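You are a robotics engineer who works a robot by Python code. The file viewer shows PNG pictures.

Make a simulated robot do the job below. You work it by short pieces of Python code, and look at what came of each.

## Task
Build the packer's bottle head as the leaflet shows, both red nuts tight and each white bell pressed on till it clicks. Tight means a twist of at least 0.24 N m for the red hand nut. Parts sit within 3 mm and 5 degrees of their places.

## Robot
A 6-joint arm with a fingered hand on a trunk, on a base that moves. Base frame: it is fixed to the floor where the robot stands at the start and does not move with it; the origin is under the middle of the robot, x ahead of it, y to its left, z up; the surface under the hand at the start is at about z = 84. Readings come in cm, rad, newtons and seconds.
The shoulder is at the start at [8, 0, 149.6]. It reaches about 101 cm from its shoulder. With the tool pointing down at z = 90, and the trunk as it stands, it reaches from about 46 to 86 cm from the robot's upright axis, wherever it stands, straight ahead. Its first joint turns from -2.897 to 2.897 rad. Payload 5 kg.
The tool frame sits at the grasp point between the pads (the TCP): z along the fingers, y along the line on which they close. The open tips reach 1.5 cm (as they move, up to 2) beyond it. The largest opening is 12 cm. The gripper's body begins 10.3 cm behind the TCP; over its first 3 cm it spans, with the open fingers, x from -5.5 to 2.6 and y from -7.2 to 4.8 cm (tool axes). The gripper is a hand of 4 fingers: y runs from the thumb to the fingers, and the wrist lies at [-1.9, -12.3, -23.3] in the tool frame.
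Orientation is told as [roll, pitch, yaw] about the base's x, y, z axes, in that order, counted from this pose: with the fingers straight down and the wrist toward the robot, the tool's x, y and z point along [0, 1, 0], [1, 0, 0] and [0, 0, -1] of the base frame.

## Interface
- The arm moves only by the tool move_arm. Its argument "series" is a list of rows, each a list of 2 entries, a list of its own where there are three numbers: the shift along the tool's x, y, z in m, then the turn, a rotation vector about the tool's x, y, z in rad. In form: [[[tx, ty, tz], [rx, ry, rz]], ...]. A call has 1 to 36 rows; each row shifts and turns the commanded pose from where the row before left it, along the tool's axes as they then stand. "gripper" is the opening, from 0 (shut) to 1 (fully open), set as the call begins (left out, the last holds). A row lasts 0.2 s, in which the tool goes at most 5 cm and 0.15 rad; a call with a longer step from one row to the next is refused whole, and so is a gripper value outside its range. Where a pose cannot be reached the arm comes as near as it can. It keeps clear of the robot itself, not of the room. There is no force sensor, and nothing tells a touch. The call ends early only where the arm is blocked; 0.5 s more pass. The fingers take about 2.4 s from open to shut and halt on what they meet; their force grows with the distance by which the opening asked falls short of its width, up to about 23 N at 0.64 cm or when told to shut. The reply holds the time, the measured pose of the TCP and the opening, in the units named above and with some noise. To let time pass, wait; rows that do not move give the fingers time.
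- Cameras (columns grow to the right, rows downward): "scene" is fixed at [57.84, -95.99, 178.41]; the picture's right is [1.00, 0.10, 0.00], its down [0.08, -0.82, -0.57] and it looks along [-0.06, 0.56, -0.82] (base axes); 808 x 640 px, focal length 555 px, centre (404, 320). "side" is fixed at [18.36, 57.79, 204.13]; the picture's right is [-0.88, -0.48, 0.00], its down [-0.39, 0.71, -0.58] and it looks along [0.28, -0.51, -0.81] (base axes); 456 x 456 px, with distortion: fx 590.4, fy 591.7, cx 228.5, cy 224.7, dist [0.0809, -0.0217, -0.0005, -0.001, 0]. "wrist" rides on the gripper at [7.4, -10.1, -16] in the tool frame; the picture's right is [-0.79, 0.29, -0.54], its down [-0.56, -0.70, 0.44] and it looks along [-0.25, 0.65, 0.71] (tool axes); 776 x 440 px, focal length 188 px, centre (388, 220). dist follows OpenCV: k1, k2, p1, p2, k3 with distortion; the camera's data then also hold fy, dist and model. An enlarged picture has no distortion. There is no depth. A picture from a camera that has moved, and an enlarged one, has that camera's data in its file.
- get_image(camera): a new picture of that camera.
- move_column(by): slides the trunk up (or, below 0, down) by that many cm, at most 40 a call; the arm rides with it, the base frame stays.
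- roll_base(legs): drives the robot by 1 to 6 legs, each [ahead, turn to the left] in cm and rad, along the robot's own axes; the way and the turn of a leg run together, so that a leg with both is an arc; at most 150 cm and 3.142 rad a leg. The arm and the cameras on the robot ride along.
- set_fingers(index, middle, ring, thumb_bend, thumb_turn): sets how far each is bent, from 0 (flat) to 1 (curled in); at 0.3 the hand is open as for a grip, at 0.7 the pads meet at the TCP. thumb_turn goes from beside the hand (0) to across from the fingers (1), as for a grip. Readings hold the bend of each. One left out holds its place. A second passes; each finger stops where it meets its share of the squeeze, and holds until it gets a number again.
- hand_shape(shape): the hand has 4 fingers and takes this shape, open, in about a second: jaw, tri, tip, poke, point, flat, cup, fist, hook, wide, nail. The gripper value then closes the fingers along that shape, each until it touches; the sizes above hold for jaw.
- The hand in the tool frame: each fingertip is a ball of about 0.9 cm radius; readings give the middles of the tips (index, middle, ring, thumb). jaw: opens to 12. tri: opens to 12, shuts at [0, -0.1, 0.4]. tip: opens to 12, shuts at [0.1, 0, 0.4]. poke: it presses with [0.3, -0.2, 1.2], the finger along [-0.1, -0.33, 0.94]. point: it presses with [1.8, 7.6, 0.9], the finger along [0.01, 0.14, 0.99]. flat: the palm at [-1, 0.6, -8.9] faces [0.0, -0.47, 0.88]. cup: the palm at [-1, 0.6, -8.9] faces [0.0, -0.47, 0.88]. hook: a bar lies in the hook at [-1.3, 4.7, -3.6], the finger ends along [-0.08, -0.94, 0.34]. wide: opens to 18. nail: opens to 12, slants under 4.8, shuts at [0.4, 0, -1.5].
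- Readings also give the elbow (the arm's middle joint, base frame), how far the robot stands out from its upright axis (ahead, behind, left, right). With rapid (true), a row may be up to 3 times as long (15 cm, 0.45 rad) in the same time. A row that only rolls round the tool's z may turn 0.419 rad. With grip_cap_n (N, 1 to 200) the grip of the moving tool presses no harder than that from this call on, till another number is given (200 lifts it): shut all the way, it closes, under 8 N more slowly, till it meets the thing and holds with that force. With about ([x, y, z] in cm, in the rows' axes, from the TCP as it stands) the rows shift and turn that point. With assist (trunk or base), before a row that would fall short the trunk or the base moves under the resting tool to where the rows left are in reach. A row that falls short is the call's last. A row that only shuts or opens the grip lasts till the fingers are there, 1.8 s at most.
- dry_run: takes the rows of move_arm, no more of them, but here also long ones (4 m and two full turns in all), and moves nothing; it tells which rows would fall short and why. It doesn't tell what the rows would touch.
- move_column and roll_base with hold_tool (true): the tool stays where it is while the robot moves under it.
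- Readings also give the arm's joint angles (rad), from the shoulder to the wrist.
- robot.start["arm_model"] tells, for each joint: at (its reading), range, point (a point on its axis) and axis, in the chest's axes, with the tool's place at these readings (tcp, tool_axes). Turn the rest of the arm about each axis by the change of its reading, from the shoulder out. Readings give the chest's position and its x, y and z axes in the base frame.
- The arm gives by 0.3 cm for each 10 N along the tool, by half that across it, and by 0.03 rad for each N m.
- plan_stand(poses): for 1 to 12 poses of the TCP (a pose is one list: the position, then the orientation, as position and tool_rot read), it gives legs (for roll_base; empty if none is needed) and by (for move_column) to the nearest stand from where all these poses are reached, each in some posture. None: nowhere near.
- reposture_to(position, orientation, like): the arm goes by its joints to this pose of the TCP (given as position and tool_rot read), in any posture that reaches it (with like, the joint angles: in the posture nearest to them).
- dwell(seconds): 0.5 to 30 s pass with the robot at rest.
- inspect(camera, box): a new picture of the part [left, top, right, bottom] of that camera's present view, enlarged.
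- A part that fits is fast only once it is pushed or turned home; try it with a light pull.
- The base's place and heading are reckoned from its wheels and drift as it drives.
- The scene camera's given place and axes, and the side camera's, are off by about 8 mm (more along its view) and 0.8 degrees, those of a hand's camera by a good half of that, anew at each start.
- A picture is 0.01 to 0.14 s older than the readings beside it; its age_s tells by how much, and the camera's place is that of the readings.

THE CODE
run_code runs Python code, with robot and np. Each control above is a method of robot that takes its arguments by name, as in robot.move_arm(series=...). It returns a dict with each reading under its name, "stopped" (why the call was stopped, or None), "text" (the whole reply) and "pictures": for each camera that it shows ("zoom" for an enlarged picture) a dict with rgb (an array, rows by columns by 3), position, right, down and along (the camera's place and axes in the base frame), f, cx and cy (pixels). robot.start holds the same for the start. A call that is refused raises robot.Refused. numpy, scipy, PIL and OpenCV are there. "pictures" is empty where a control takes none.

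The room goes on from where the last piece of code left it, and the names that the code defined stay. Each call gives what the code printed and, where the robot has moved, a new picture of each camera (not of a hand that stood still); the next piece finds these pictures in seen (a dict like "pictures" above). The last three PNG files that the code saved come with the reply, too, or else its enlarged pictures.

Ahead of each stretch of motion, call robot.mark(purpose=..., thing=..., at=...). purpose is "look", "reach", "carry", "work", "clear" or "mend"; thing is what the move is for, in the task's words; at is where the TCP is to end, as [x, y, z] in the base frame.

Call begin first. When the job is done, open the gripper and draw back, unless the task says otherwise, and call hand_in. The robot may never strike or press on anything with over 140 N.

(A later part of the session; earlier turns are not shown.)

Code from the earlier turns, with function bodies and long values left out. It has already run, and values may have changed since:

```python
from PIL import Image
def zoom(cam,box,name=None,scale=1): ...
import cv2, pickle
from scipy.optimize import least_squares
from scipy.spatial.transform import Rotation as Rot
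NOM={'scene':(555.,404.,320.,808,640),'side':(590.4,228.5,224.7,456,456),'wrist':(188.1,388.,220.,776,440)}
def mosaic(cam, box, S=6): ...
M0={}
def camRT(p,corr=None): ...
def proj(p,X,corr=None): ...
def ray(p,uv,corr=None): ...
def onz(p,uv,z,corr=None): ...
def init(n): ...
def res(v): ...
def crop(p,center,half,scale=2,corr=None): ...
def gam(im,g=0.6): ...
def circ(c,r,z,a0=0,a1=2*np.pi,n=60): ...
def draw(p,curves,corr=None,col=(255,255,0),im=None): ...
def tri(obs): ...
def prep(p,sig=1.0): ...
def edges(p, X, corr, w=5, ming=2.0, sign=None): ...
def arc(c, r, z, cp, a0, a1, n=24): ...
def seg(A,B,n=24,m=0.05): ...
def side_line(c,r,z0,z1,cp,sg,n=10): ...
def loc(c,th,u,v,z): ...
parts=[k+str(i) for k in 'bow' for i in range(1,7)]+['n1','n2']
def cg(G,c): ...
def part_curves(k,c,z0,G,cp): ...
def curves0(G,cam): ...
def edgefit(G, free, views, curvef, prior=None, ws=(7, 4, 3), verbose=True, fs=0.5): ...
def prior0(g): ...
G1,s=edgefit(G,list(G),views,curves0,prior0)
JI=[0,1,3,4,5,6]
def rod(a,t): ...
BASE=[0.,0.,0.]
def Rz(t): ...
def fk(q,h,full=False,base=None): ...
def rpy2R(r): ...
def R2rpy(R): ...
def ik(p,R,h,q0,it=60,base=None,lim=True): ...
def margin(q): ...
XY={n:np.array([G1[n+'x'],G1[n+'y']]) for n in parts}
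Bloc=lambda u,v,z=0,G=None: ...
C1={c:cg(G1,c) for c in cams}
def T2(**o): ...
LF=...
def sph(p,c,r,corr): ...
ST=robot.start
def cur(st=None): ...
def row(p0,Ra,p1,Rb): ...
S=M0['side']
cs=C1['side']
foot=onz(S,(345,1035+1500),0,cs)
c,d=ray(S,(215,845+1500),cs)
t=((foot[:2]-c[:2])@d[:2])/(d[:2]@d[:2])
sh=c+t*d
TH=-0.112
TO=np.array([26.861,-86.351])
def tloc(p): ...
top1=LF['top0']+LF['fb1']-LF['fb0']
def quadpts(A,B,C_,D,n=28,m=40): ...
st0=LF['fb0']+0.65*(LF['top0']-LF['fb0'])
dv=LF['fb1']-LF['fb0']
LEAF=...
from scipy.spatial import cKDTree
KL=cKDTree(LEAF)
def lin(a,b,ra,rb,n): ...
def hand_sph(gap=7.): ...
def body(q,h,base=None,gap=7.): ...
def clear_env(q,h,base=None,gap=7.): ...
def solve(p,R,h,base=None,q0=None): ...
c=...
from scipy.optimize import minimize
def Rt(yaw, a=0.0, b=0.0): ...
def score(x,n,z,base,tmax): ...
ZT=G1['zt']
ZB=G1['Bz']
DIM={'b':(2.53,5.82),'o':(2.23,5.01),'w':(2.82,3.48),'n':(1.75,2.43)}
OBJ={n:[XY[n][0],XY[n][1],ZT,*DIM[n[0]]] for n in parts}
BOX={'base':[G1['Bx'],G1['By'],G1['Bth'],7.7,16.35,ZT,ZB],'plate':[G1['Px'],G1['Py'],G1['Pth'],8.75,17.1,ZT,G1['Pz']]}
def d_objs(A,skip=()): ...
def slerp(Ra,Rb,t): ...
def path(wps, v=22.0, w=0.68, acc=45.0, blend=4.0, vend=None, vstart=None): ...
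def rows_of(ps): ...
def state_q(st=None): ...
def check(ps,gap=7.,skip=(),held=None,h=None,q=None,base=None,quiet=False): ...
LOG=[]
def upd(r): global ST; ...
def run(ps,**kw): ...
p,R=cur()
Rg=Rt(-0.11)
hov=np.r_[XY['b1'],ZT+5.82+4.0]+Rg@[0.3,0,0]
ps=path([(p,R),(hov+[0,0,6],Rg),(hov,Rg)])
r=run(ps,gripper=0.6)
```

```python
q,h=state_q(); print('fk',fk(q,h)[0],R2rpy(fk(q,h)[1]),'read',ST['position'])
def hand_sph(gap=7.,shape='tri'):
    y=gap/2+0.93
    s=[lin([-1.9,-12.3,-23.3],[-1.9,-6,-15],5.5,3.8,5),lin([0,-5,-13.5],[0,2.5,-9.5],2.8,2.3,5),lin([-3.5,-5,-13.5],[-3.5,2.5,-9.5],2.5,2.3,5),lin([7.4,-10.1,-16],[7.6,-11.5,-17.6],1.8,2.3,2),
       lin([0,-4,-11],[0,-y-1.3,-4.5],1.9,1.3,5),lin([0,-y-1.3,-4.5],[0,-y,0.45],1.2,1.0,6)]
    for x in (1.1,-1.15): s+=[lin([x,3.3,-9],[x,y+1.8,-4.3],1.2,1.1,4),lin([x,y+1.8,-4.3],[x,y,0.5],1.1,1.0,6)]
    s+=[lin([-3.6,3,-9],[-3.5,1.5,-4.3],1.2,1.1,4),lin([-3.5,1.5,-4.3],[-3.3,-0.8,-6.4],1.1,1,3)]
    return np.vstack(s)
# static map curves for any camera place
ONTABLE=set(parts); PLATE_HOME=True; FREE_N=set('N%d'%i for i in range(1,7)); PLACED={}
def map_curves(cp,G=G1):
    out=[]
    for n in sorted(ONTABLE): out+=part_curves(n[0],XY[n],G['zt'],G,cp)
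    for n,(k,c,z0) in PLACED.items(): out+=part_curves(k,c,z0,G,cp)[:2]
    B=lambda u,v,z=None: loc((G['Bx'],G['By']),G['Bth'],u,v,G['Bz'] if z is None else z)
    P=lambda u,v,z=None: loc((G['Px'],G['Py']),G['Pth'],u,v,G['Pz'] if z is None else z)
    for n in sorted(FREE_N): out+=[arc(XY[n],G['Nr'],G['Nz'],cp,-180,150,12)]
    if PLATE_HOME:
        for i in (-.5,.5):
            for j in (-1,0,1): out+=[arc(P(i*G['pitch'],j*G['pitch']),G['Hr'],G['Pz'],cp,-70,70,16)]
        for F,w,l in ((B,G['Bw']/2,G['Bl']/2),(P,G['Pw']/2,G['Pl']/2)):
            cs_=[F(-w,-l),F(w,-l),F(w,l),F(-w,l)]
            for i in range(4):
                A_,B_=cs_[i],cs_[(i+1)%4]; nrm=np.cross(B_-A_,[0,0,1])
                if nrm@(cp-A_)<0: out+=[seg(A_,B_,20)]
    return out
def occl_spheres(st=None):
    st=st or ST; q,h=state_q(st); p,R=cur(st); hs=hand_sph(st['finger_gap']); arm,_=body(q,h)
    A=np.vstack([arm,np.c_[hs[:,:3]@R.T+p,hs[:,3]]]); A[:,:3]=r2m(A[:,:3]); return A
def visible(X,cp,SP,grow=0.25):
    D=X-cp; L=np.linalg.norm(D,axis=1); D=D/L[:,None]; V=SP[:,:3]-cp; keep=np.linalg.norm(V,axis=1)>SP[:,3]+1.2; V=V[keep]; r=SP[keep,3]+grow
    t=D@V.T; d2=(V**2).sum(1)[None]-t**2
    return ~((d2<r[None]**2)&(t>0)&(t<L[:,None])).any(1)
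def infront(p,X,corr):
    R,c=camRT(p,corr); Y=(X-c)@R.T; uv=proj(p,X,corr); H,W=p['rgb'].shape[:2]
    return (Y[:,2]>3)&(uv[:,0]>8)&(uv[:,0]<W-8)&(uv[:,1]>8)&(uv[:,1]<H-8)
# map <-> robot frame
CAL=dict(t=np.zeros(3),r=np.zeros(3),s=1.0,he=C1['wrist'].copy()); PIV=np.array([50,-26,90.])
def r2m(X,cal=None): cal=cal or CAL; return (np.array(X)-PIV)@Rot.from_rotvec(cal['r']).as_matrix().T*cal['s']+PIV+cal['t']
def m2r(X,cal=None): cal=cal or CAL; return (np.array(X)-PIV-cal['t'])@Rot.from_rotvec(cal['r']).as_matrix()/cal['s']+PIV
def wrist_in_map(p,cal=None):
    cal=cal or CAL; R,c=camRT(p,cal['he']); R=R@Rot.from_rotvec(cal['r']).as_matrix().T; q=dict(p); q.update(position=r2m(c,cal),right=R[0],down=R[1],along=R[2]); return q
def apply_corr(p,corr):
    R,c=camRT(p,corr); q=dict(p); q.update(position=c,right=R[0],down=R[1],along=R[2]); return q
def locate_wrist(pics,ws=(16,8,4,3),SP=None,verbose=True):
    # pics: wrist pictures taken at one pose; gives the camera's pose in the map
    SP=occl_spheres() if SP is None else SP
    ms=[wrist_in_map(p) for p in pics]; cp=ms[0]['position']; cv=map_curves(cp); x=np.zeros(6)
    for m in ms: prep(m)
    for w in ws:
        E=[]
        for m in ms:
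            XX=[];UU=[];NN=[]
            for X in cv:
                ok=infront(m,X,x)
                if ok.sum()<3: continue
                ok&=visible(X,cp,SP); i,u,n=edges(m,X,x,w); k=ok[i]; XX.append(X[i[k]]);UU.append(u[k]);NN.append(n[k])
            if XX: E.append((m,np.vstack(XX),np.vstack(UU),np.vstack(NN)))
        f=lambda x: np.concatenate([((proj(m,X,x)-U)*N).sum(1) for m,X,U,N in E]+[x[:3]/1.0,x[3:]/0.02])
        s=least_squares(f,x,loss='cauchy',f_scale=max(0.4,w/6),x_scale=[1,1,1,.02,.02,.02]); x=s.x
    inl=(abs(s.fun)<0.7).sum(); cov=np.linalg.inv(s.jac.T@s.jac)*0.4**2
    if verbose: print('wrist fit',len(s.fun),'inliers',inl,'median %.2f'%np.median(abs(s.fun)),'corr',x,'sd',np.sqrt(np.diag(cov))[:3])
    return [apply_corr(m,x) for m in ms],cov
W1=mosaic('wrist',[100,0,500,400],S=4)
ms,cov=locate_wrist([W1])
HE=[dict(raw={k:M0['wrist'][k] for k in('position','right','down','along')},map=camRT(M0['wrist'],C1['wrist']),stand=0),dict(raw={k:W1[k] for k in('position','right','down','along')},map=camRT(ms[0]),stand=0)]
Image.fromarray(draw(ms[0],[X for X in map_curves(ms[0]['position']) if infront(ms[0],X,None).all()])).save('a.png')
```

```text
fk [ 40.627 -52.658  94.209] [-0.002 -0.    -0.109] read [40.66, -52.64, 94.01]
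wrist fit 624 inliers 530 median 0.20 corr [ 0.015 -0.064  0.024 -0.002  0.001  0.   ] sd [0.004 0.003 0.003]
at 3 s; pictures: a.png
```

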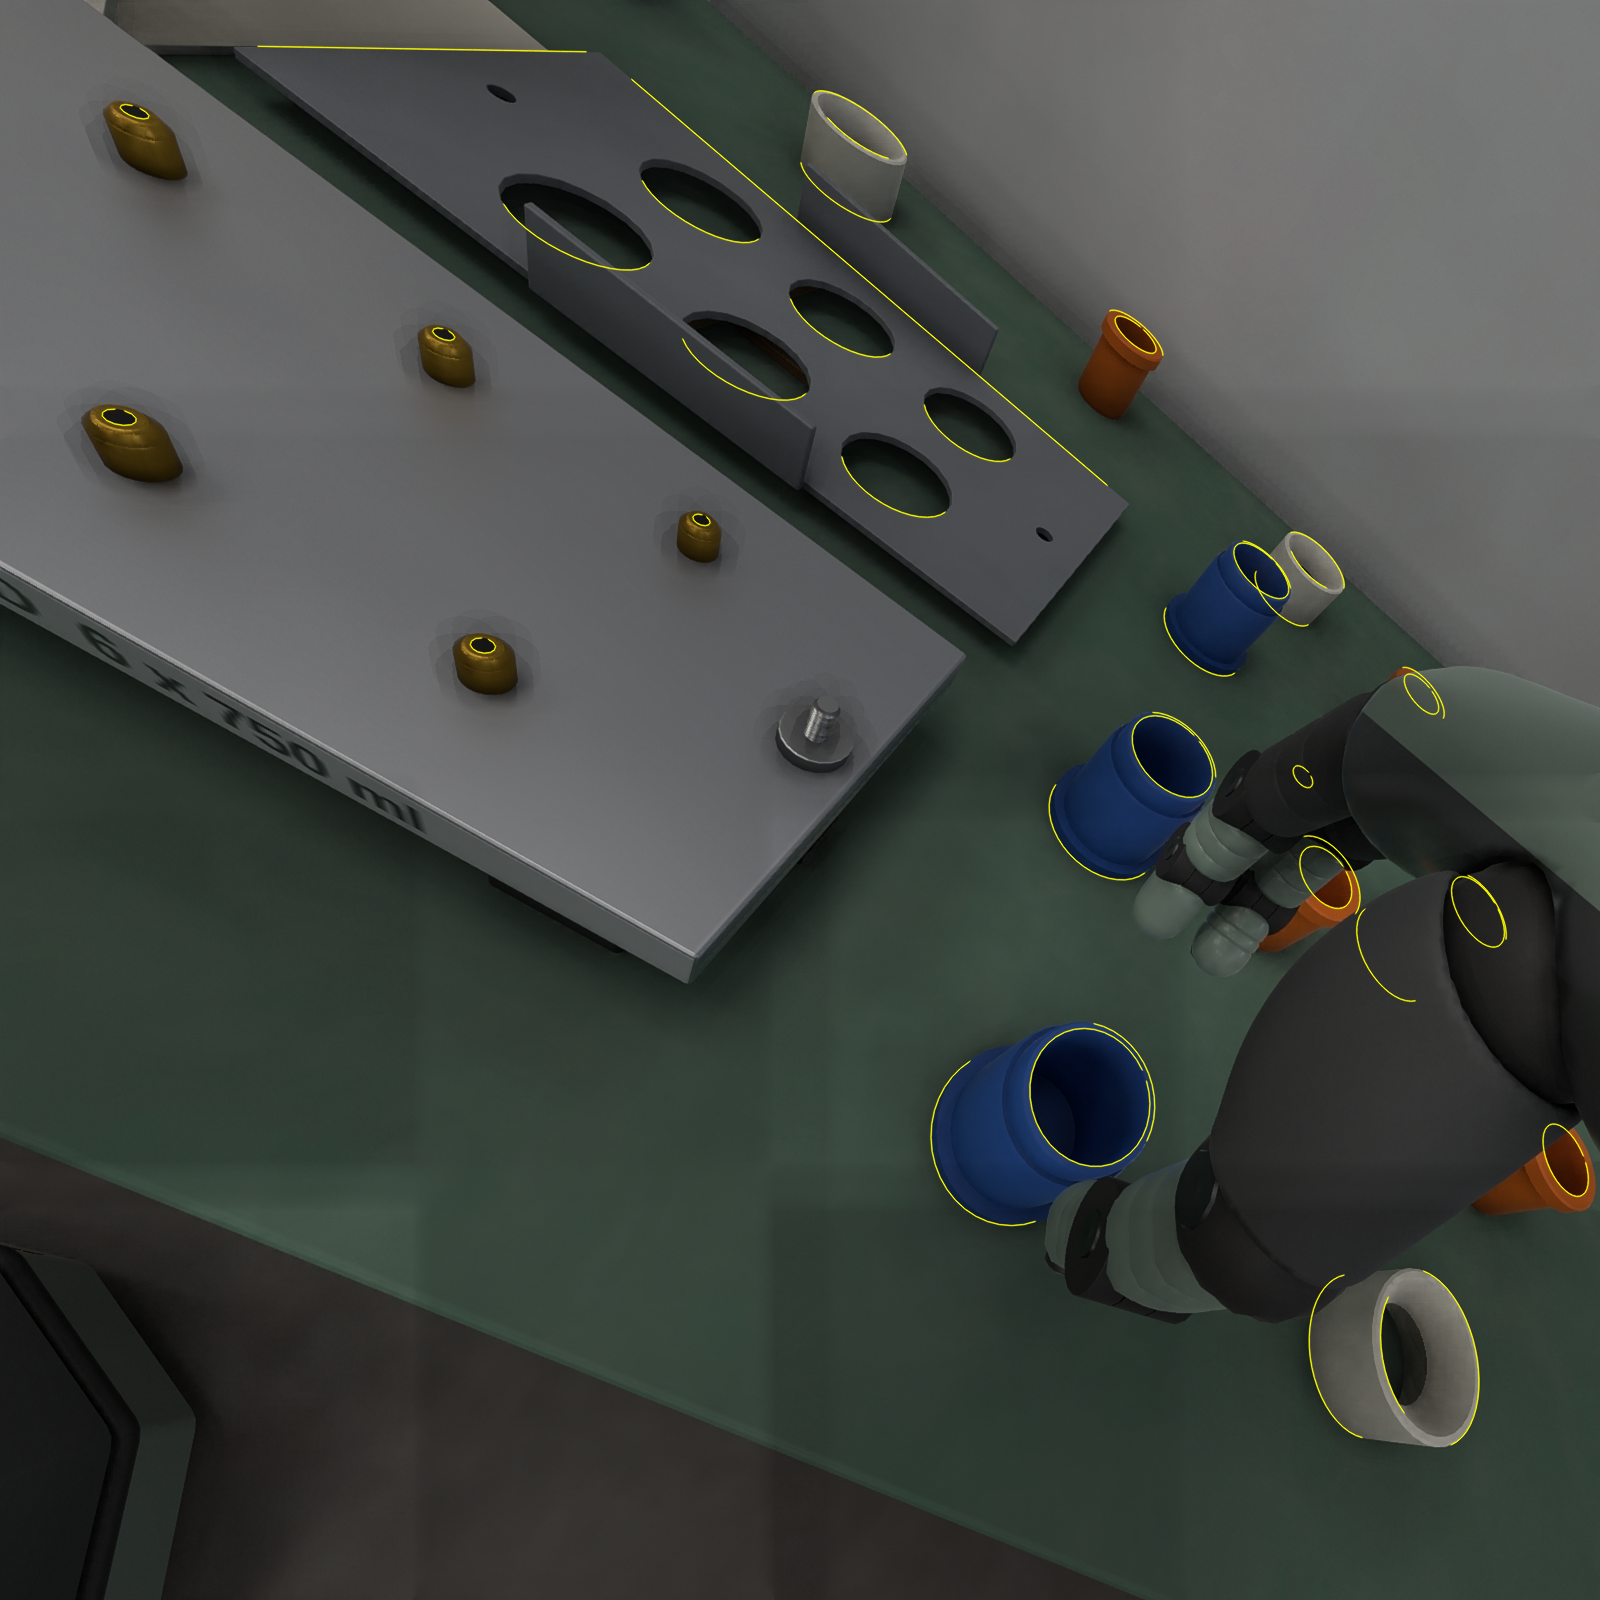

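```python
def fixed(cam,X,half=None):
    # 6x enlarged picture of a fixed camera round the map point X, with the corrected pose
    f0,cx0,cy0,W,H=NOM[cam]; p0=dict(M0[cam]); p0.update(f=f0,cx=cx0,cy=cy0)
    uv=proj(p0,X,C1[cam])[0]
    if cam=='side':
        x=(uv-[cx0,cy0])/f0; r2=x@x; uv=x*(1+0.0809*r2-0.0217*r2*r2)*f0+[cx0,cy0]
    hw,hh=(W//12,H//12) if half is None else (int(half),int(half*H/W))
    l=int(np.clip(uv[0]-hw,0,W-2*hw)); t=int(np.clip(uv[1]-hh,0,H-2*hh))
    return apply_corr(zoom(cam,[l,t,l+2*hw,t+2*hh]),C1[cam])
def show(p,curves=(),name=None,scale=1.5,g=0.6):
    q=dict(p); q['rgb']=cv2.resize(gam(p['rgb'],g),None,fx=scale,fy=scale,interpolation=cv2.INTER_CUBIC); q['f']=p['f']*scale;q['cx']=p['cx']*scale;q['cy']=p['cy']*scale
    im=draw(q,curves)
    if name: Image.fromarray(im).save(name)
    return im
def tips_map(st=None):
    st=st or ST; p,R=cur(st); return r2m(np.array(st['fingertips'])@R.T+p)
tp=tips_map()
a=fixed('scene',tp.mean(0)); show(a,[sph(a,c,0.9,None) for c in tp],'a.png')
b=fixed('side',tp.mean(0)+[0,0,2]); show(b,[sph(b,c,0.9,None) for c in tp],'b.png',2.5)
c=crop(ms[0],tp.mean(0),(300,330),1); show(c,[sph(c,x,0.9,None) for x in tp],'c.png',2)
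```

```text
at 3 s; pictures: a.png, b.png, c.png
```

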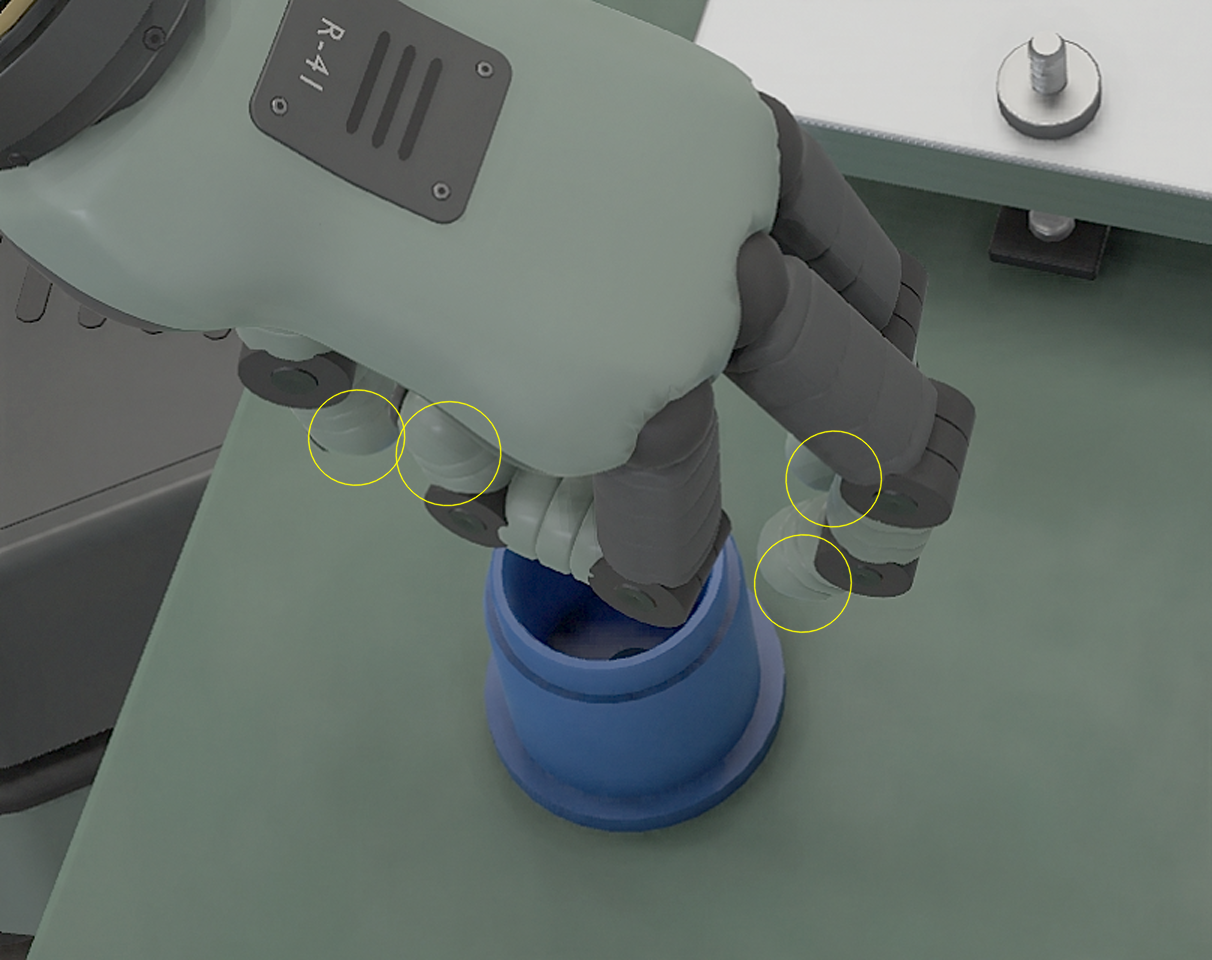

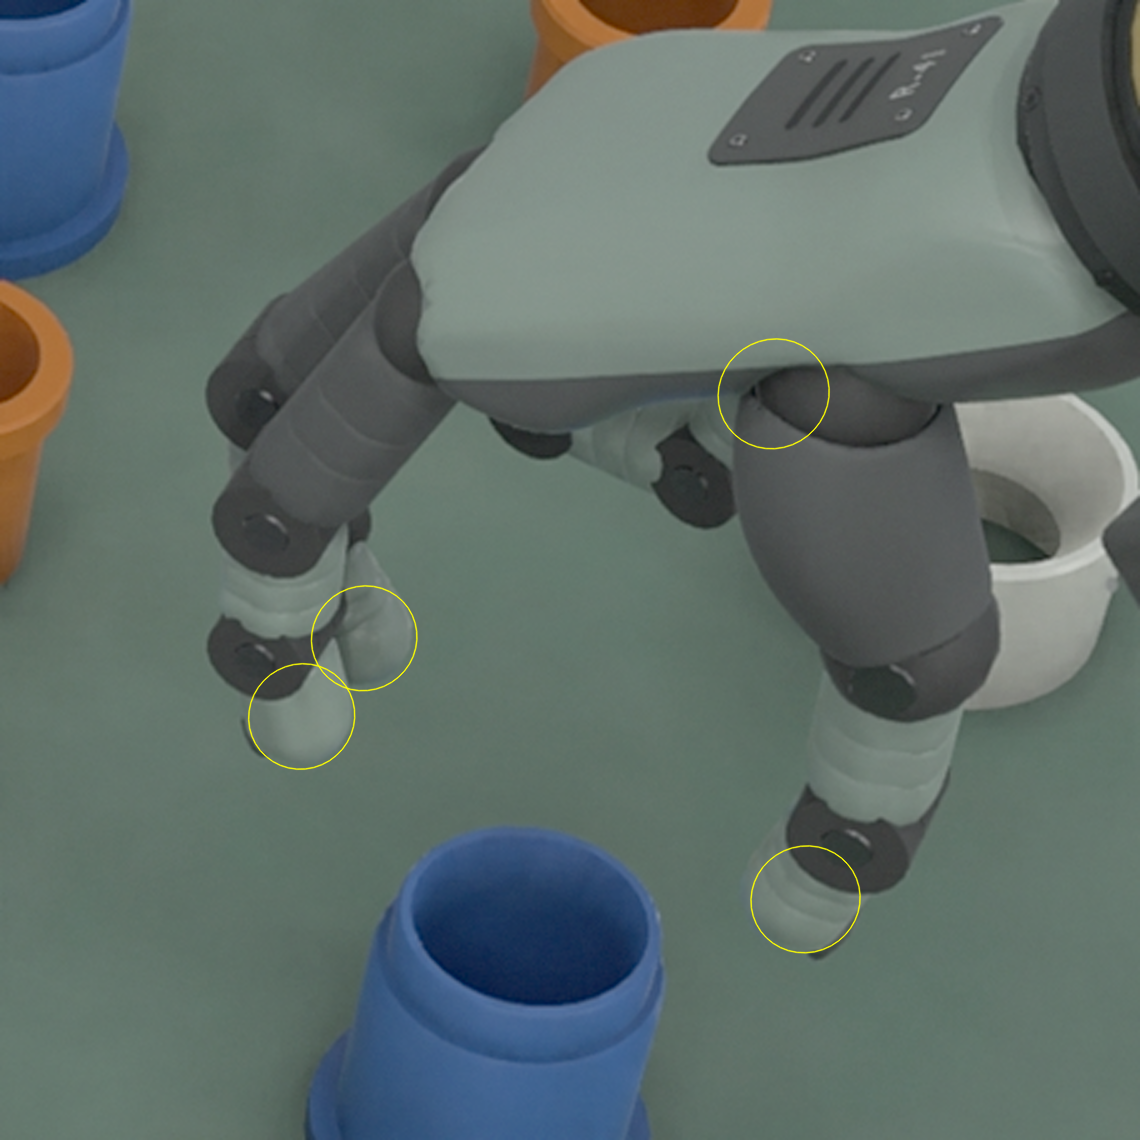

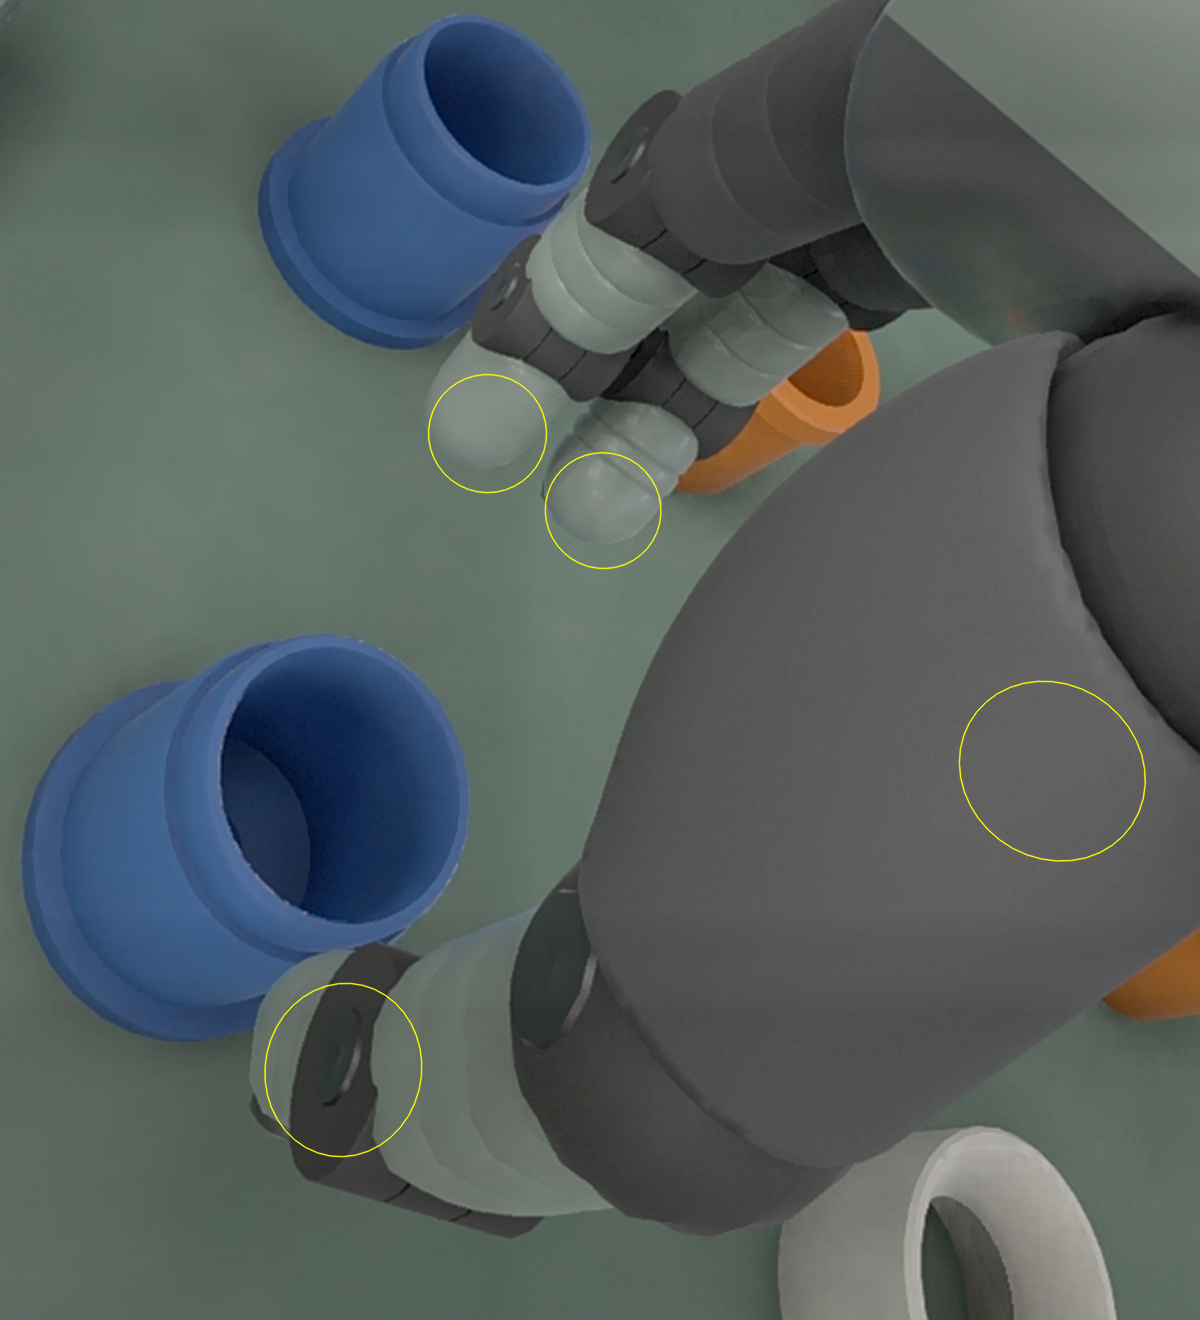

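```python
def sil(p,c,r,a0,a1,n=14,dirv=(0,0,-1.)):
    d=np.array(c)-p['position']; L=np.linalg.norm(d); d/=L; a=np.array(dirv)-d*(d@np.array(dirv)); a/=np.linalg.norm(a); b=np.cross(d,a); t=np.radians(np.linspace(a0,a1,n))
    return np.array(c)-d*r*r/L+r*np.sqrt(1-(r/L)**2)*(np.cos(t)[:,None]*a+np.sin(t)[:,None]*b)
vw={'scene':(a,lambda g:None),'side':(b,lambda g:None),'wrist':(ms[0],lambda g:None)}
def tipcurves(g,v):
    d=np.array([g['x'],g['y'],g['z']]); P=vw[v][0]
    if v=='scene': return [sil(P,tp[1]+d,g['r'],-10,100),sil(P,tp[3]+d,g['r'],-60,20)]
    if v=='side': return [sil(P,tp[0]+d,g['r'],-90,10),sil(P,tp[1]+d,g['r'],-90,0),sil(P,tp[3]+d,g['r'],10,90)]
    return [sil(P,tp[0]+d,g['r'],-90,60),sil(P,tp[1]+d,g['r'],-90,20)]
g,s=edgefit(dict(x=0,y=.37,z=.5,r=.9),list('xyzr'),vw,tipcurves,ws=(5,3,3)); print(g)
ims=[]
for v in vw:
    c=crop(vw[v][0],tp[[0,1,3]].mean(0),(220,170),1); ims.append(show(c,tipcurves(g,v),None,1.5))
Image.fromarray(np.hstack(ims)).save('a.png')
TIPOFF=np.array([g['x'],g['y'],g['z']])
```

```text
5 98 median 0.91 rms 1.47
3 97 median 0.877 rms 1.294
3 97 median 0.875 rms 1.289
{'x': np.float64(0.008193217957604812), 'y': np.float64(0.36481953118017535), 'z': np.float64(0.4787630920238054), 'r': np.float64(0.8746457325114071)}
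at 3 s; pictures: a.png
```

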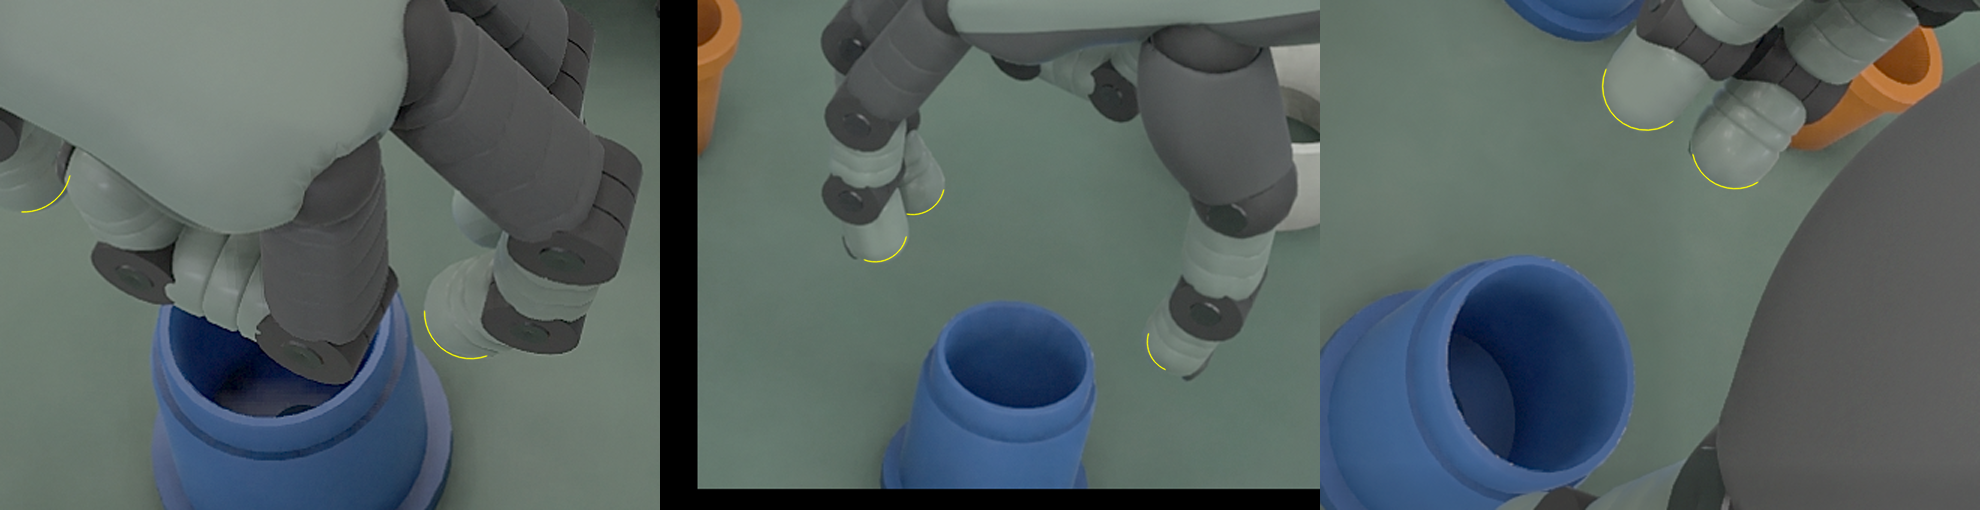

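```python
TIPS=[dict(r=np.array(ST['position']),m=np.array(ST['position'])+TIPOFF,stand=0)]
STANDS={0:np.zeros(6)}; STAND=0
def calibrate(verbose=True):
    ks=sorted(STANDS)
    def cal_of(x,k): i=ks.index(k); return dict(t=x[7+6*i:10+6*i],r=x[10+6*i:13+6*i],s=1+x[6],he=x[:6])
    def f(x):
        r=list(x[:3]/0.4)+list(x[3:6]/0.006)+[x[6]/0.005]
        for k in ks: c=cal_of(x,k); r+=list(c['t']/3)+list(c['r']/[0.002,0.002,0.03])
        for o in HE:
            R,c=camRT(wrist_in_map(o['raw'],cal_of(x,o['stand']))); r+=list((c-o['map'][1])/0.05)+list(Rot.from_matrix(R.T@o['map'][0]).as_rotvec()/0.0015)
        for o in TIPS: r+=list((r2m(o['r'],cal_of(x,o['stand']))-o['m'])/0.05)
        return np.array(r)
    s=least_squares(f,np.r_[CAL['he'],CAL['s']-1,np.concatenate([STANDS[k] for k in ks])],loss='soft_l1',x_scale='jac')
    for i,k in enumerate(ks): STANDS[k]=s.x[7+6*i:13+6*i]
    CAL.update(cal_of(s.x,STAND))
    if verbose: print('cal',{k:np.round(v,4).tolist() for k,v in CAL.items()},'last res',np.round(s.fun[7+6*len(ks):][6*len(HE)-6:6*len(HE)],1),'rms %.2f'%np.sqrt(np.mean(s.fun**2)))
calibrate()
def curm(st=None):
    p,R=cur(st); return r2m(p),Rot.from_rotvec(CAL['r']).as_matrix()@R
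def fl(x): return [round(float(a),2) for a in x]
ZERO=[[0,0,0],[0,0,0]]
def grip(g,cap=None):
    kw={} if cap is None else dict(grip_cap_n=cap)
    return upd(robot.move_arm(series=[ZERO],gripper=g,**kw))
def ring(r,z,rad=0.3,n=12): return np.array([[(r-rad)*np.cos(a),(r-rad)*np.sin(a),z,rad] for a in np.linspace(0,2*np.pi,n,endpoint=False)])
GB=4.4
p,R=curm(); tgt=np.r_[XY['b1'],ZT+GB]
ps=path([(p,R),(tgt,Rg)],v=12); check(ps,7.2)
run(ps); print(curm()[0],tgt)
r=grip(0.0,10); print(r['text'])
```

```text
cal {'t': [0.1793, 0.2773, 0.4953], 'r': [0.0004, -0.0004, -0.0065], 's': 0.9991, 'he': [0.0788, -0.1456, 0.5883, 0.0009, 0.0071, 0.0006]} last res [-0.7  0.   0.1 -0.5  0.3 -0.8] rms 0.48
rows 4 ik err 0.00 margin 0.57 dq 0.07 q [ 1.21  0.5   1.08  0.59 -1.3  -1.18] [('b1', (1.0, 3)), ('table', (2.9, 4)), ('b2', (5.8, 4)), ('o1', (8.7, 4)), ('base', (9.0, 2))]
t 4.3 stopped None pos [40.6, -52.72, 88.54] rot [0.004, 0.0, -0.107] gap 7.21 h 149.58 tips [[1.1, 4.47, 0.51], [-1.16, 4.48, 0.48], [-3.33, -0.8, -6.47], [0.02, -4.62, 0.47]]
[ 40.615 -52.357  89.021] [ 40.664 -52.65   88.827]
t 6.4 stopped None pos [40.6, -52.73, 88.52] rot [0.002, 0.0, -0.107] gap 4.32 h 149.58 tips [[1.02, 2.98, 0.48], [-1.03, 3.02, 0.36], [-3.33, -0.76, -7.24], [-0.03, -3.3, 0.25]]
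t: 6.4
position: [40.6, -52.73, 88.52]
tool_rot: [0.002, 0.0, -0.107]
finger_gap: 4.32
shape: tri
bend: [0.57, 0.56, 0.99, 0.55, 1.0]
fingertips: [[1.02, 2.98, 0.48], [-1.03, 3.02, 0.36], [-3.33, -0.76, -7.24], [-0.03, -3.3, 0.25]]
joint angles: [1.21, 0.506, 0.0, 1.058, 0.592, -1.293, -1.189]
elbow: [16.29, -21.68, 115.93]
joints allow a turn about the tool's z of: [2.618, -0.524]
trunk travel left (down, up): [-77.5, 6.5]
robot x, y, heading: [-0.28, -0.19, -0.004]
stands out: [48.0, 29.6, 33.8, 58.8]
chest position: [0.04, -0.01, 149.58]
chest axes: [[1.0, 0.0, -0.0001], [0.0, 1.0, 0.0002], [0.0001, -0.0002, 1.0]]
at 6 s; pictures: scene, wrist, side
```

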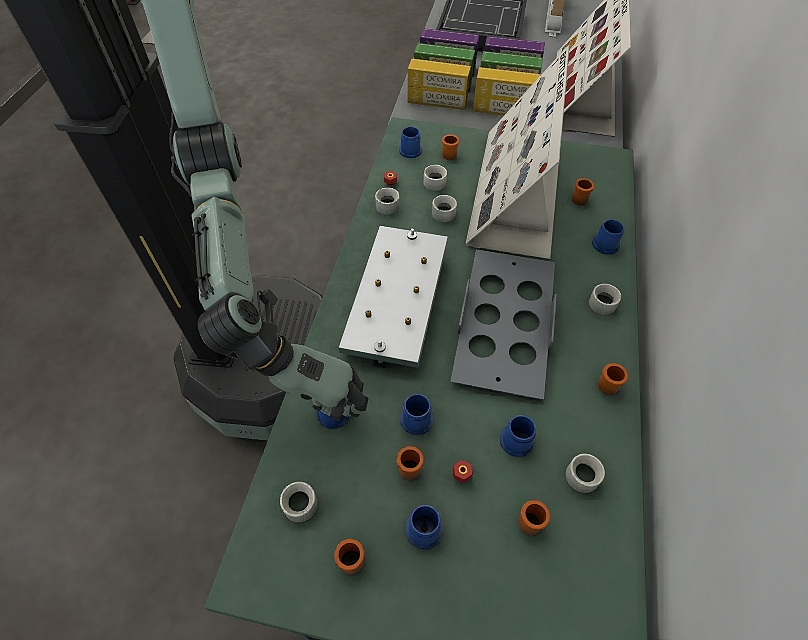

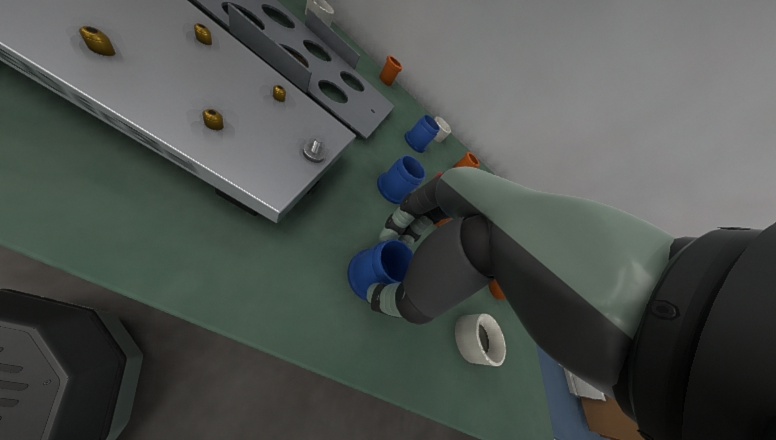

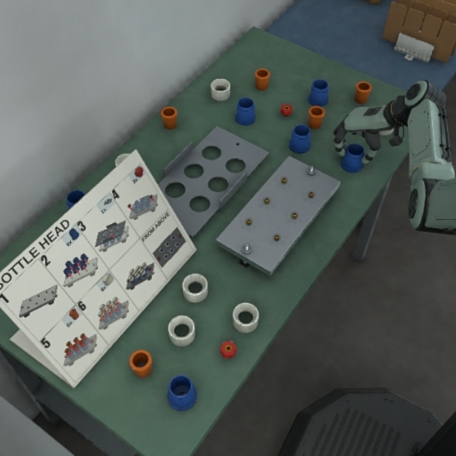

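```python
def tool_from_cam(w,off=None):
    R,c=camRT(w); Rc=R.T@CAMT_R.T; return c-Rc@CAMT_P,Rc
p0,Rs=cur(robot.start); w0=robot.start['pictures']['wrist']; R_,c_=camRT(w0)
CAMT_P=Rs.T@(c_-p0); CAMT_R=Rs.T@R_.T; print(CAMT_P,CAMT_R.T)
print('W1',tool_from_cam(W1)[0],R2rpy(tool_from_cam(W1)[1]),LOG[1]['position'],LOG[1]['tool_rot'])
print('seen',tool_from_cam(seen['wrist'])[0],R2rpy(tool_from_cam(seen['wrist'])[1]),ST['position'],ST['tool_rot'])
for i in range(3):
    r=robot.get_image(camera='wrist'); print({k:v for k,v in r.items() if k not in('pictures','text')},tool_from_cam(r['pictures']['wrist'])[0])
```

```text
[  7.464 -10.056 -16.008] [[-0.79   0.291 -0.54 ]
 [-0.56  -0.7    0.443]
 [-0.249  0.652  0.716]]
W1 [ 40.509 -52.603  94.257] [-0.003 -0.001 -0.111] [40.66, -52.64, 94.01] [-0.001, -0.001, -0.107]
seen [ 40.514 -52.888  88.69 ] [-0.001 -0.    -0.109] [40.6, -52.73, 88.52] [0.002, 0.0, -0.107]
{'stopped': None, 'taken': ''} [ 40.514 -52.888  88.69 ]
{'stopped': None, 'taken': ''} [ 40.514 -52.888  88.69 ]
{'stopped': None, 'taken': ''} [ 40.514 -52.888  88.69 ]
at 6 s; pictures: none, as the robot has not moved
```

```python
TIPS[0]['r']=tool_from_cam(W1)[0]; calibrate()
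WP={'t':None}
def wpic():
    if WP['t']!=len(LOG): WP.update(t=len(LOG),p=robot.get_image(camera='wrist')['pictures']['wrist'])
    return WP['p']
def curm():
    p,R=tool_from_cam(wpic()); return r2m(p),Rot.from_rotvec(CAL['r']).as_matrix()@R
def occl_spheres(st=None):
    q,h=state_q(); p,R=curm(); hs=hand_sph(ST['finger_gap']); arm,_=body(q,h); arm[:,:3]=r2m(arm[:,:3])
    return np.vstack([arm,np.c_[hs[:,:3]@R.T+p,hs[:,3]]])
def tips_map():
    p,R=curm(); return np.array(ST['fingertips'])@R.T+p
def held_sph(k,zb,c=(0,0)):
    # spheres of a held part in the tool frame; zb: tool z of its bottom
    r,h=DIM[k]; A=np.vstack([ring(3.02 if k=='b' else r,zb-0.3),ring(r,zb-h/2),ring(r,zb-h+0.3),[[0,0,zb-0.3,0.3]]]); A[:,:2]+=c; return A
p,R=curm(); print(p,R2rpy(R))
ONTABLE.discard('b1'); del OBJ['b1']
hb=p[2]-ZT
tgt=np.r_[XY['N5'],G1['Nz']+0.8+hb]
ps=path([(p,R),(np.r_[p[:2],tgt[2]+2.5],Rg,3),(tgt+[0,0,2.5],Rg,3),(tgt,Rg)]); check(ps,4.4,held=held_sph('b',hb))
robot.mark(purpose='carry',thing='blue housing',at=fl(m2r(np.r_[XY['N5'],ZB+hb])))
run(ps); print(curm()[0],R2rpy(curm()[1]),tgt)
```

```text
cal {'t': [0.3223, 0.2412, 0.2454], 'r': [0.0002, -0.0004, -0.0063], 's': 0.9991, 'he': [0.1481, -0.1647, 0.309, 0.001, 0.0071, 0.0003]} last res [-0.6  0.1  0.  -0.5  0.3 -0.8] rms 0.41
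[ 40.678 -52.563  88.926] [-0.001 -0.001 -0.115]
rows 9 ik err 0.00 margin 0.42 dq 0.16 q [ 0.95  0.12  1.84  0.47 -1.51 -0.76] [('held-base', (2.0, 9)), ('held-S2', (2.7, 6)), ('table', (3.0, 0)), ('base', (5.0, 9)), ('S2', (5.5, 9))]
t 8.6 stopped None pos [44.37, -33.66, 95.42] rot [0.006, 0.003, -0.1] gap 4.28 h 149.58 tips [[1.12, 2.74, 0.54], [-1.03, 3.02, 0.36], [-3.35, -0.57, -7.69], [-0.03, -3.3, 0.25]]
[ 44.502 -33.406  95.718] [ 0.004 -0.    -0.108] [ 44.523 -33.394  95.94 ]
at 9 s; pictures: scene, wrist, side
```

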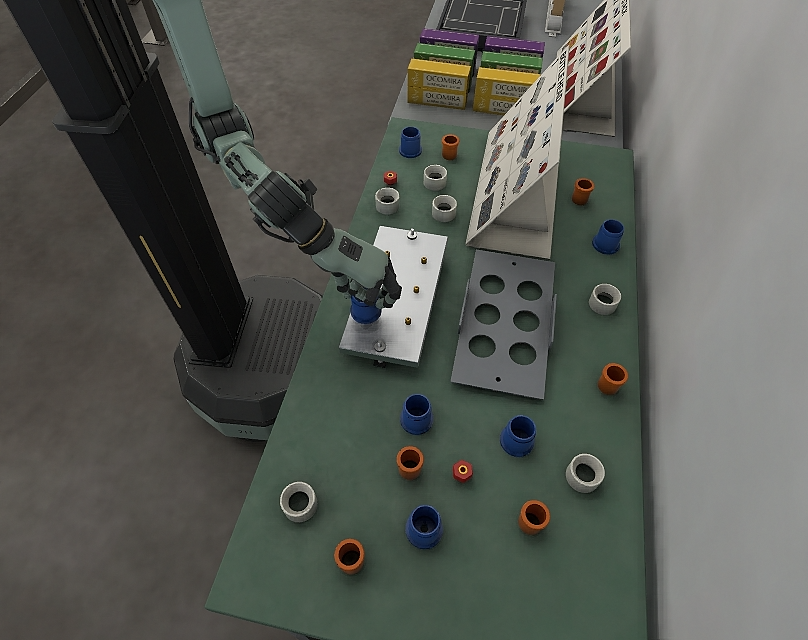

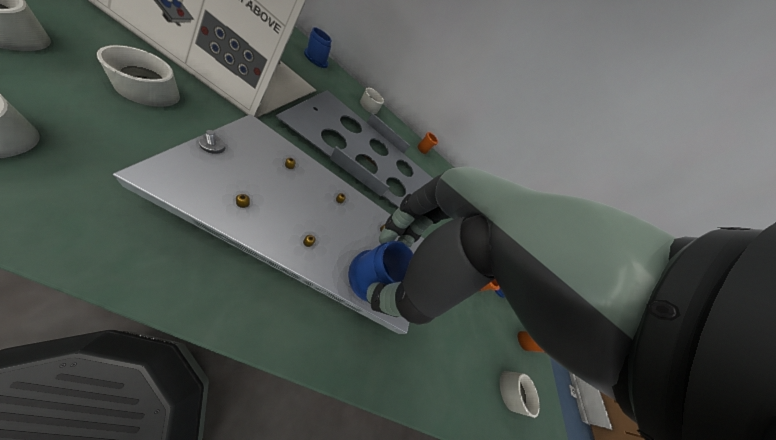

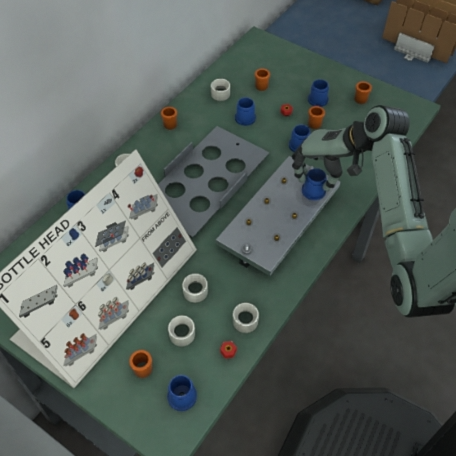

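```python
def held_curves(k,g,cp,G=G1):
    Rp=Rot.from_rotvec([g['a'],g['b'],0]).as_matrix(); c=np.array([g['x'],g['y'],g['z']]); cl=Rp.T@(cp-c); O=(0,0)
    if k=='b': cv=[arc(O,G['bi'],G['bh'],cl,-180,170,48),arc(O,G['bo'],G['bh']-0.05,cl,120,240,14),arc(O,G['bf'],0.03,cl,-85,85,40)]+[side_line(O,2.51,2.2,4.2,cl,s) for s in(-1,1)]
    if k=='o': cv=[arc(O,G['oi'],G['oh'],cl,-180,170,48),arc(O,G['oo'],G['oh']-0.05,cl,100,260,24)]+[side_line(O,G['ob'],0.7,2.8,cl,s,14) for s in(-1,1)]
    if k=='w': cv=[arc(O,G['wo'],G['wh']-0.08,cl,100,260,30),arc(O,G['wi'],G['wh'],cl,-45,45,12),arc(O,G['wo'],0.03,cl,-85,85,40)]+[side_line(O,G['wo'],0.3,3.1,cl,s) for s in(-1,1)]
    if k=='n': cv=[arc(O,G['nr'],G['nh'],cl,-180,170,36)]
    return [X@Rp.T+c for X in cv]
def fit_part(k,g0,pics,SP,free='xyzab',ws=(14,7,4,3),name='a.png',curves=None,sig=None,half=3.8):
    curves=curves or (lambda g,cp:held_curves(k,g,cp))
    g=dict(g0); sig=sig or dict(x=1,y=1,z=1,a=.1,b=.1,c=.3)
    for w in ws:
        E=[]
        for P in pics:
            cp=P['position']; e=[]; sc=P['f']/np.linalg.norm(cp-[g['x'],g['y'],g['z']])
            for X in curves(g,cp):
                ok=infront(P,X,None)&visible(X,cp,SP,0.1); i,u,n=edges(P,X,None,max(3,w*sc/35)); kk=ok[i]; e.append((i[kk],u[kk],n[kk]))
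            E.append((e,sc))
        def f(x):
            gg=dict(g); gg.update(zip(free,x)); r=[]
            for P,(e,sc) in zip(pics,E):
                X=np.vstack([X[a[0]] for X,a in zip(curves(gg,P['position']),e)])
                if len(X): r.append(((proj(P,X)-np.vstack([a[1] for a in e]))*np.vstack([a[2] for a in e])).sum(1)*min(1,40/sc))
            r.append([(gg[a]-g0[a])/sig[a]*0.5 for a in free]); return np.concatenate(r)
        s=least_squares(f,[g[a] for a in free],loss='cauchy',f_scale=max(0.5,w/6),x_scale=[sig[a] for a in free]); g.update(zip(free,map(float,s.x)))
    sd=np.sqrt(np.diag(np.linalg.inv(s.jac.T@s.jac)))*0.5
    print('fit',{a:round(b,3) for a,b in g.items()},'n',[sum(len(a[0]) for a in e) for e,_ in E],'inl',(abs(s.fun)<0.8).sum(),'med %.2f'%np.median(abs(s.fun)),'sd',sd)
    if name:
        ims=[]
        for P,(e,sc) in zip(pics,E):
            c=np.array([g['x'],g['y'],g['z']+(DIM[k][1]/2 if k in DIM else 0)]); hp=int(half*sc*1.25); C=crop(P,c,(hp,hp),250/hp)
            C['rgb']=gam(cv2.resize(C['rgb'],(500,500))); im=C['rgb'].copy()
            for X,a in zip(curves(g,P['position']),e):
                for uv in proj(C,X[a[0]]) if len(a[0]) else []: cv2.circle(im,(int((uv[0]-.5)*16),int((uv[1]-.5)*16)),18,(255,255,0),-1,cv2.LINE_AA,4)
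            ims.append(im)
        Image.fromarray(np.hstack(ims)).save(name)
    return g
def look(X,extra=True,add=True,cams_=('scene','side'),ws=(16,8,4,3)):
    # locate the wrist camera in the map; give sharp pictures of the map point X from all cameras
    SP=occl_spheres(); Wm=mosaic('wrist',[20,0,530,420],S=3); ms,cov=locate_wrist([Wm],SP=SP,ws=ws)
    if add: HE.append(dict(raw={k:Wm[k] for k in('position','right','down','along')},map=camRT(ms[0]),stand=STAND)); calibrate()
    m=ms[0]; m0=dict(m); m0.update(f=188.1,cx=388,cy=220); uv=proj(m0,X)[0]
    l=int(np.clip(uv[0]-88,0,600)); t=int(np.clip(uv[1]-50,0,340)); z=zoom('wrist',[l,t,l+176,t+100]); z.update({k:m[k] for k in('position','right','down','along')})
    global TOOLM,LASTW
    R,c=camRT(m); Rn=Rot.from_rotvec(-CAL['he'][3:]).as_matrix()@R; cn=c-Rn.T@CAL['he'][:3]*CAL['s']
    TOOLM=tool_from_cam(dict(position=cn,right=Rn[0],down=Rn[1],along=Rn[2])); LASTW=m
    return [fixed(c,X) for c in cams_]+[z],occl_spheres()
p,R=curm(); pics,SP=look(p-[0,0,2]); print(TOOLM[0],R2rpy(TOOLM[1]),curm()[0])
g=fit_part('b',dict(x=p[0],y=p[1],z=p[2]-hb,a=0,b=0),pics,SP); print(XY['N5'])
```

```text
wrist fit 517 inliers 472 median 0.16 corr [-0.01   0.024 -0.147  0.     0.001  0.001] sd [0.006 0.004 0.003]
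cal {'t': [0.2039, 0.2844, 0.28], 'r': [0.0015, -0.0005, -0.0019], 's': 0.9989, 'he': [0.0983, -0.2238, 0.2844, 0.0038, 0.0045, -0.0017]} last res [ 0.2 -0.3 -0.9  0.1 -0.3 -0.1] rms 0.46
[ 44.413 -33.389  95.764] [ 0.005  0.    -0.104] [ 44.418 -33.394  95.741]
fit {'x': 44.18, 'y': -33.705, 'z': 91.269, 'a': 0.024, 'b': -0.002} n [59, 102, 72] inl 195 med 0.21 sd [0.003 0.004 0.004 0.001 0.001]
[ 44.523 -33.394]
at 9 s; pictures: a.png
```

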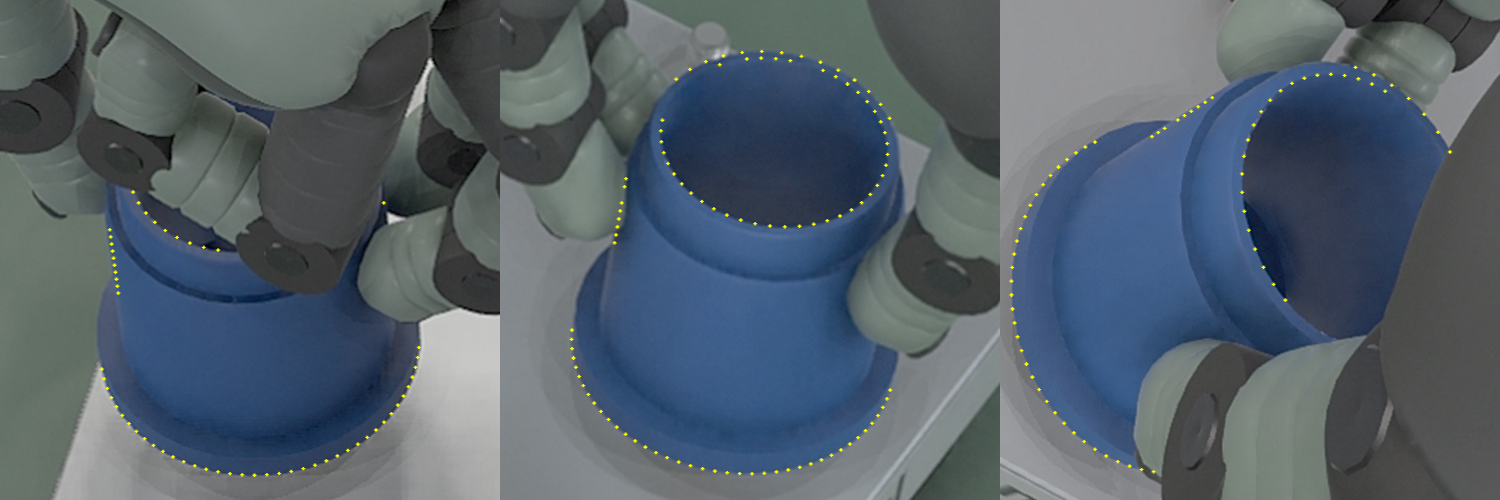

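```python
def tool_for(g,tgt,p,R,dR=None):
    Rp=Rot.from_rotvec([g['a'],g['b'],0]).as_matrix(); D=Rp.T if dR is None else dR; c=np.array([g['x'],g['y'],g['z']])
    return np.array(tgt)+D@(p-c),D@R
def seat(g,xy,z_entry,z_end,v=3.0,**kw):
    p,R=TOOLM; a=tool_for(g,np.r_[xy,z_entry],p,R); b=tool_for(g,np.r_[xy,z_end],p,R)
    ps=path([(p,R),(*a,0.2),b],v=v,w=0.25,acc=20); return run(ps,**kw)
seat(g,XY['N5'],G1['Nz']+0.25,ZB-0.12)
FREE_N.discard('N5')
pics,SP=look(np.r_[XY['N5'],ZB+3]); print(TOOLM[0],R2rpy(TOOLM[1]))
g=fit_part('b',dict(x=XY['N5'][0],y=XY['N5'][1],z=ZB,a=0,b=0),pics,SP); print(XY['N5'],ZB)
```

```text
t 9.8 stopped None pos [44.68, -33.04, 93.48] rot [-0.019, 0.004, -0.1] gap 4.28 h 149.58 tips [[1.12, 2.74, 0.54], [-1.03, 3.02, 0.36], [-3.35, -0.57, -7.69], [-0.03, -3.3, 0.25]]
wrist fit 488 inliers 433 median 0.16 corr [ 0.075  0.004 -0.16  -0.     0.002 -0.003] sd [0.006 0.004 0.004]
cal {'t': [0.1573, 0.2767, 0.3068], 'r': [0.0023, -0.0006, -0.0004], 's': 0.9979, 'he': [0.0858, -0.2575, 0.2464, 0.0048, 0.0036, -0.0026]} last res [ 1.   0.1 -2.2 -1.7 -0.   0.5] rms 0.67
[ 44.686 -32.971  93.872] [-0.019  0.002 -0.102]
fit {'x': 44.467, 'y': -33.389, 'z': 89.426, 'a': -0.002, 'b': -0.006} n [60, 97, 71] inl 186 med 0.24 sd [0.004 0.004 0.004 0.001 0.001]
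[ 44.523 -33.394] 89.45885863268703
at 10 s; pictures: scene, wrist, side, a.png
```

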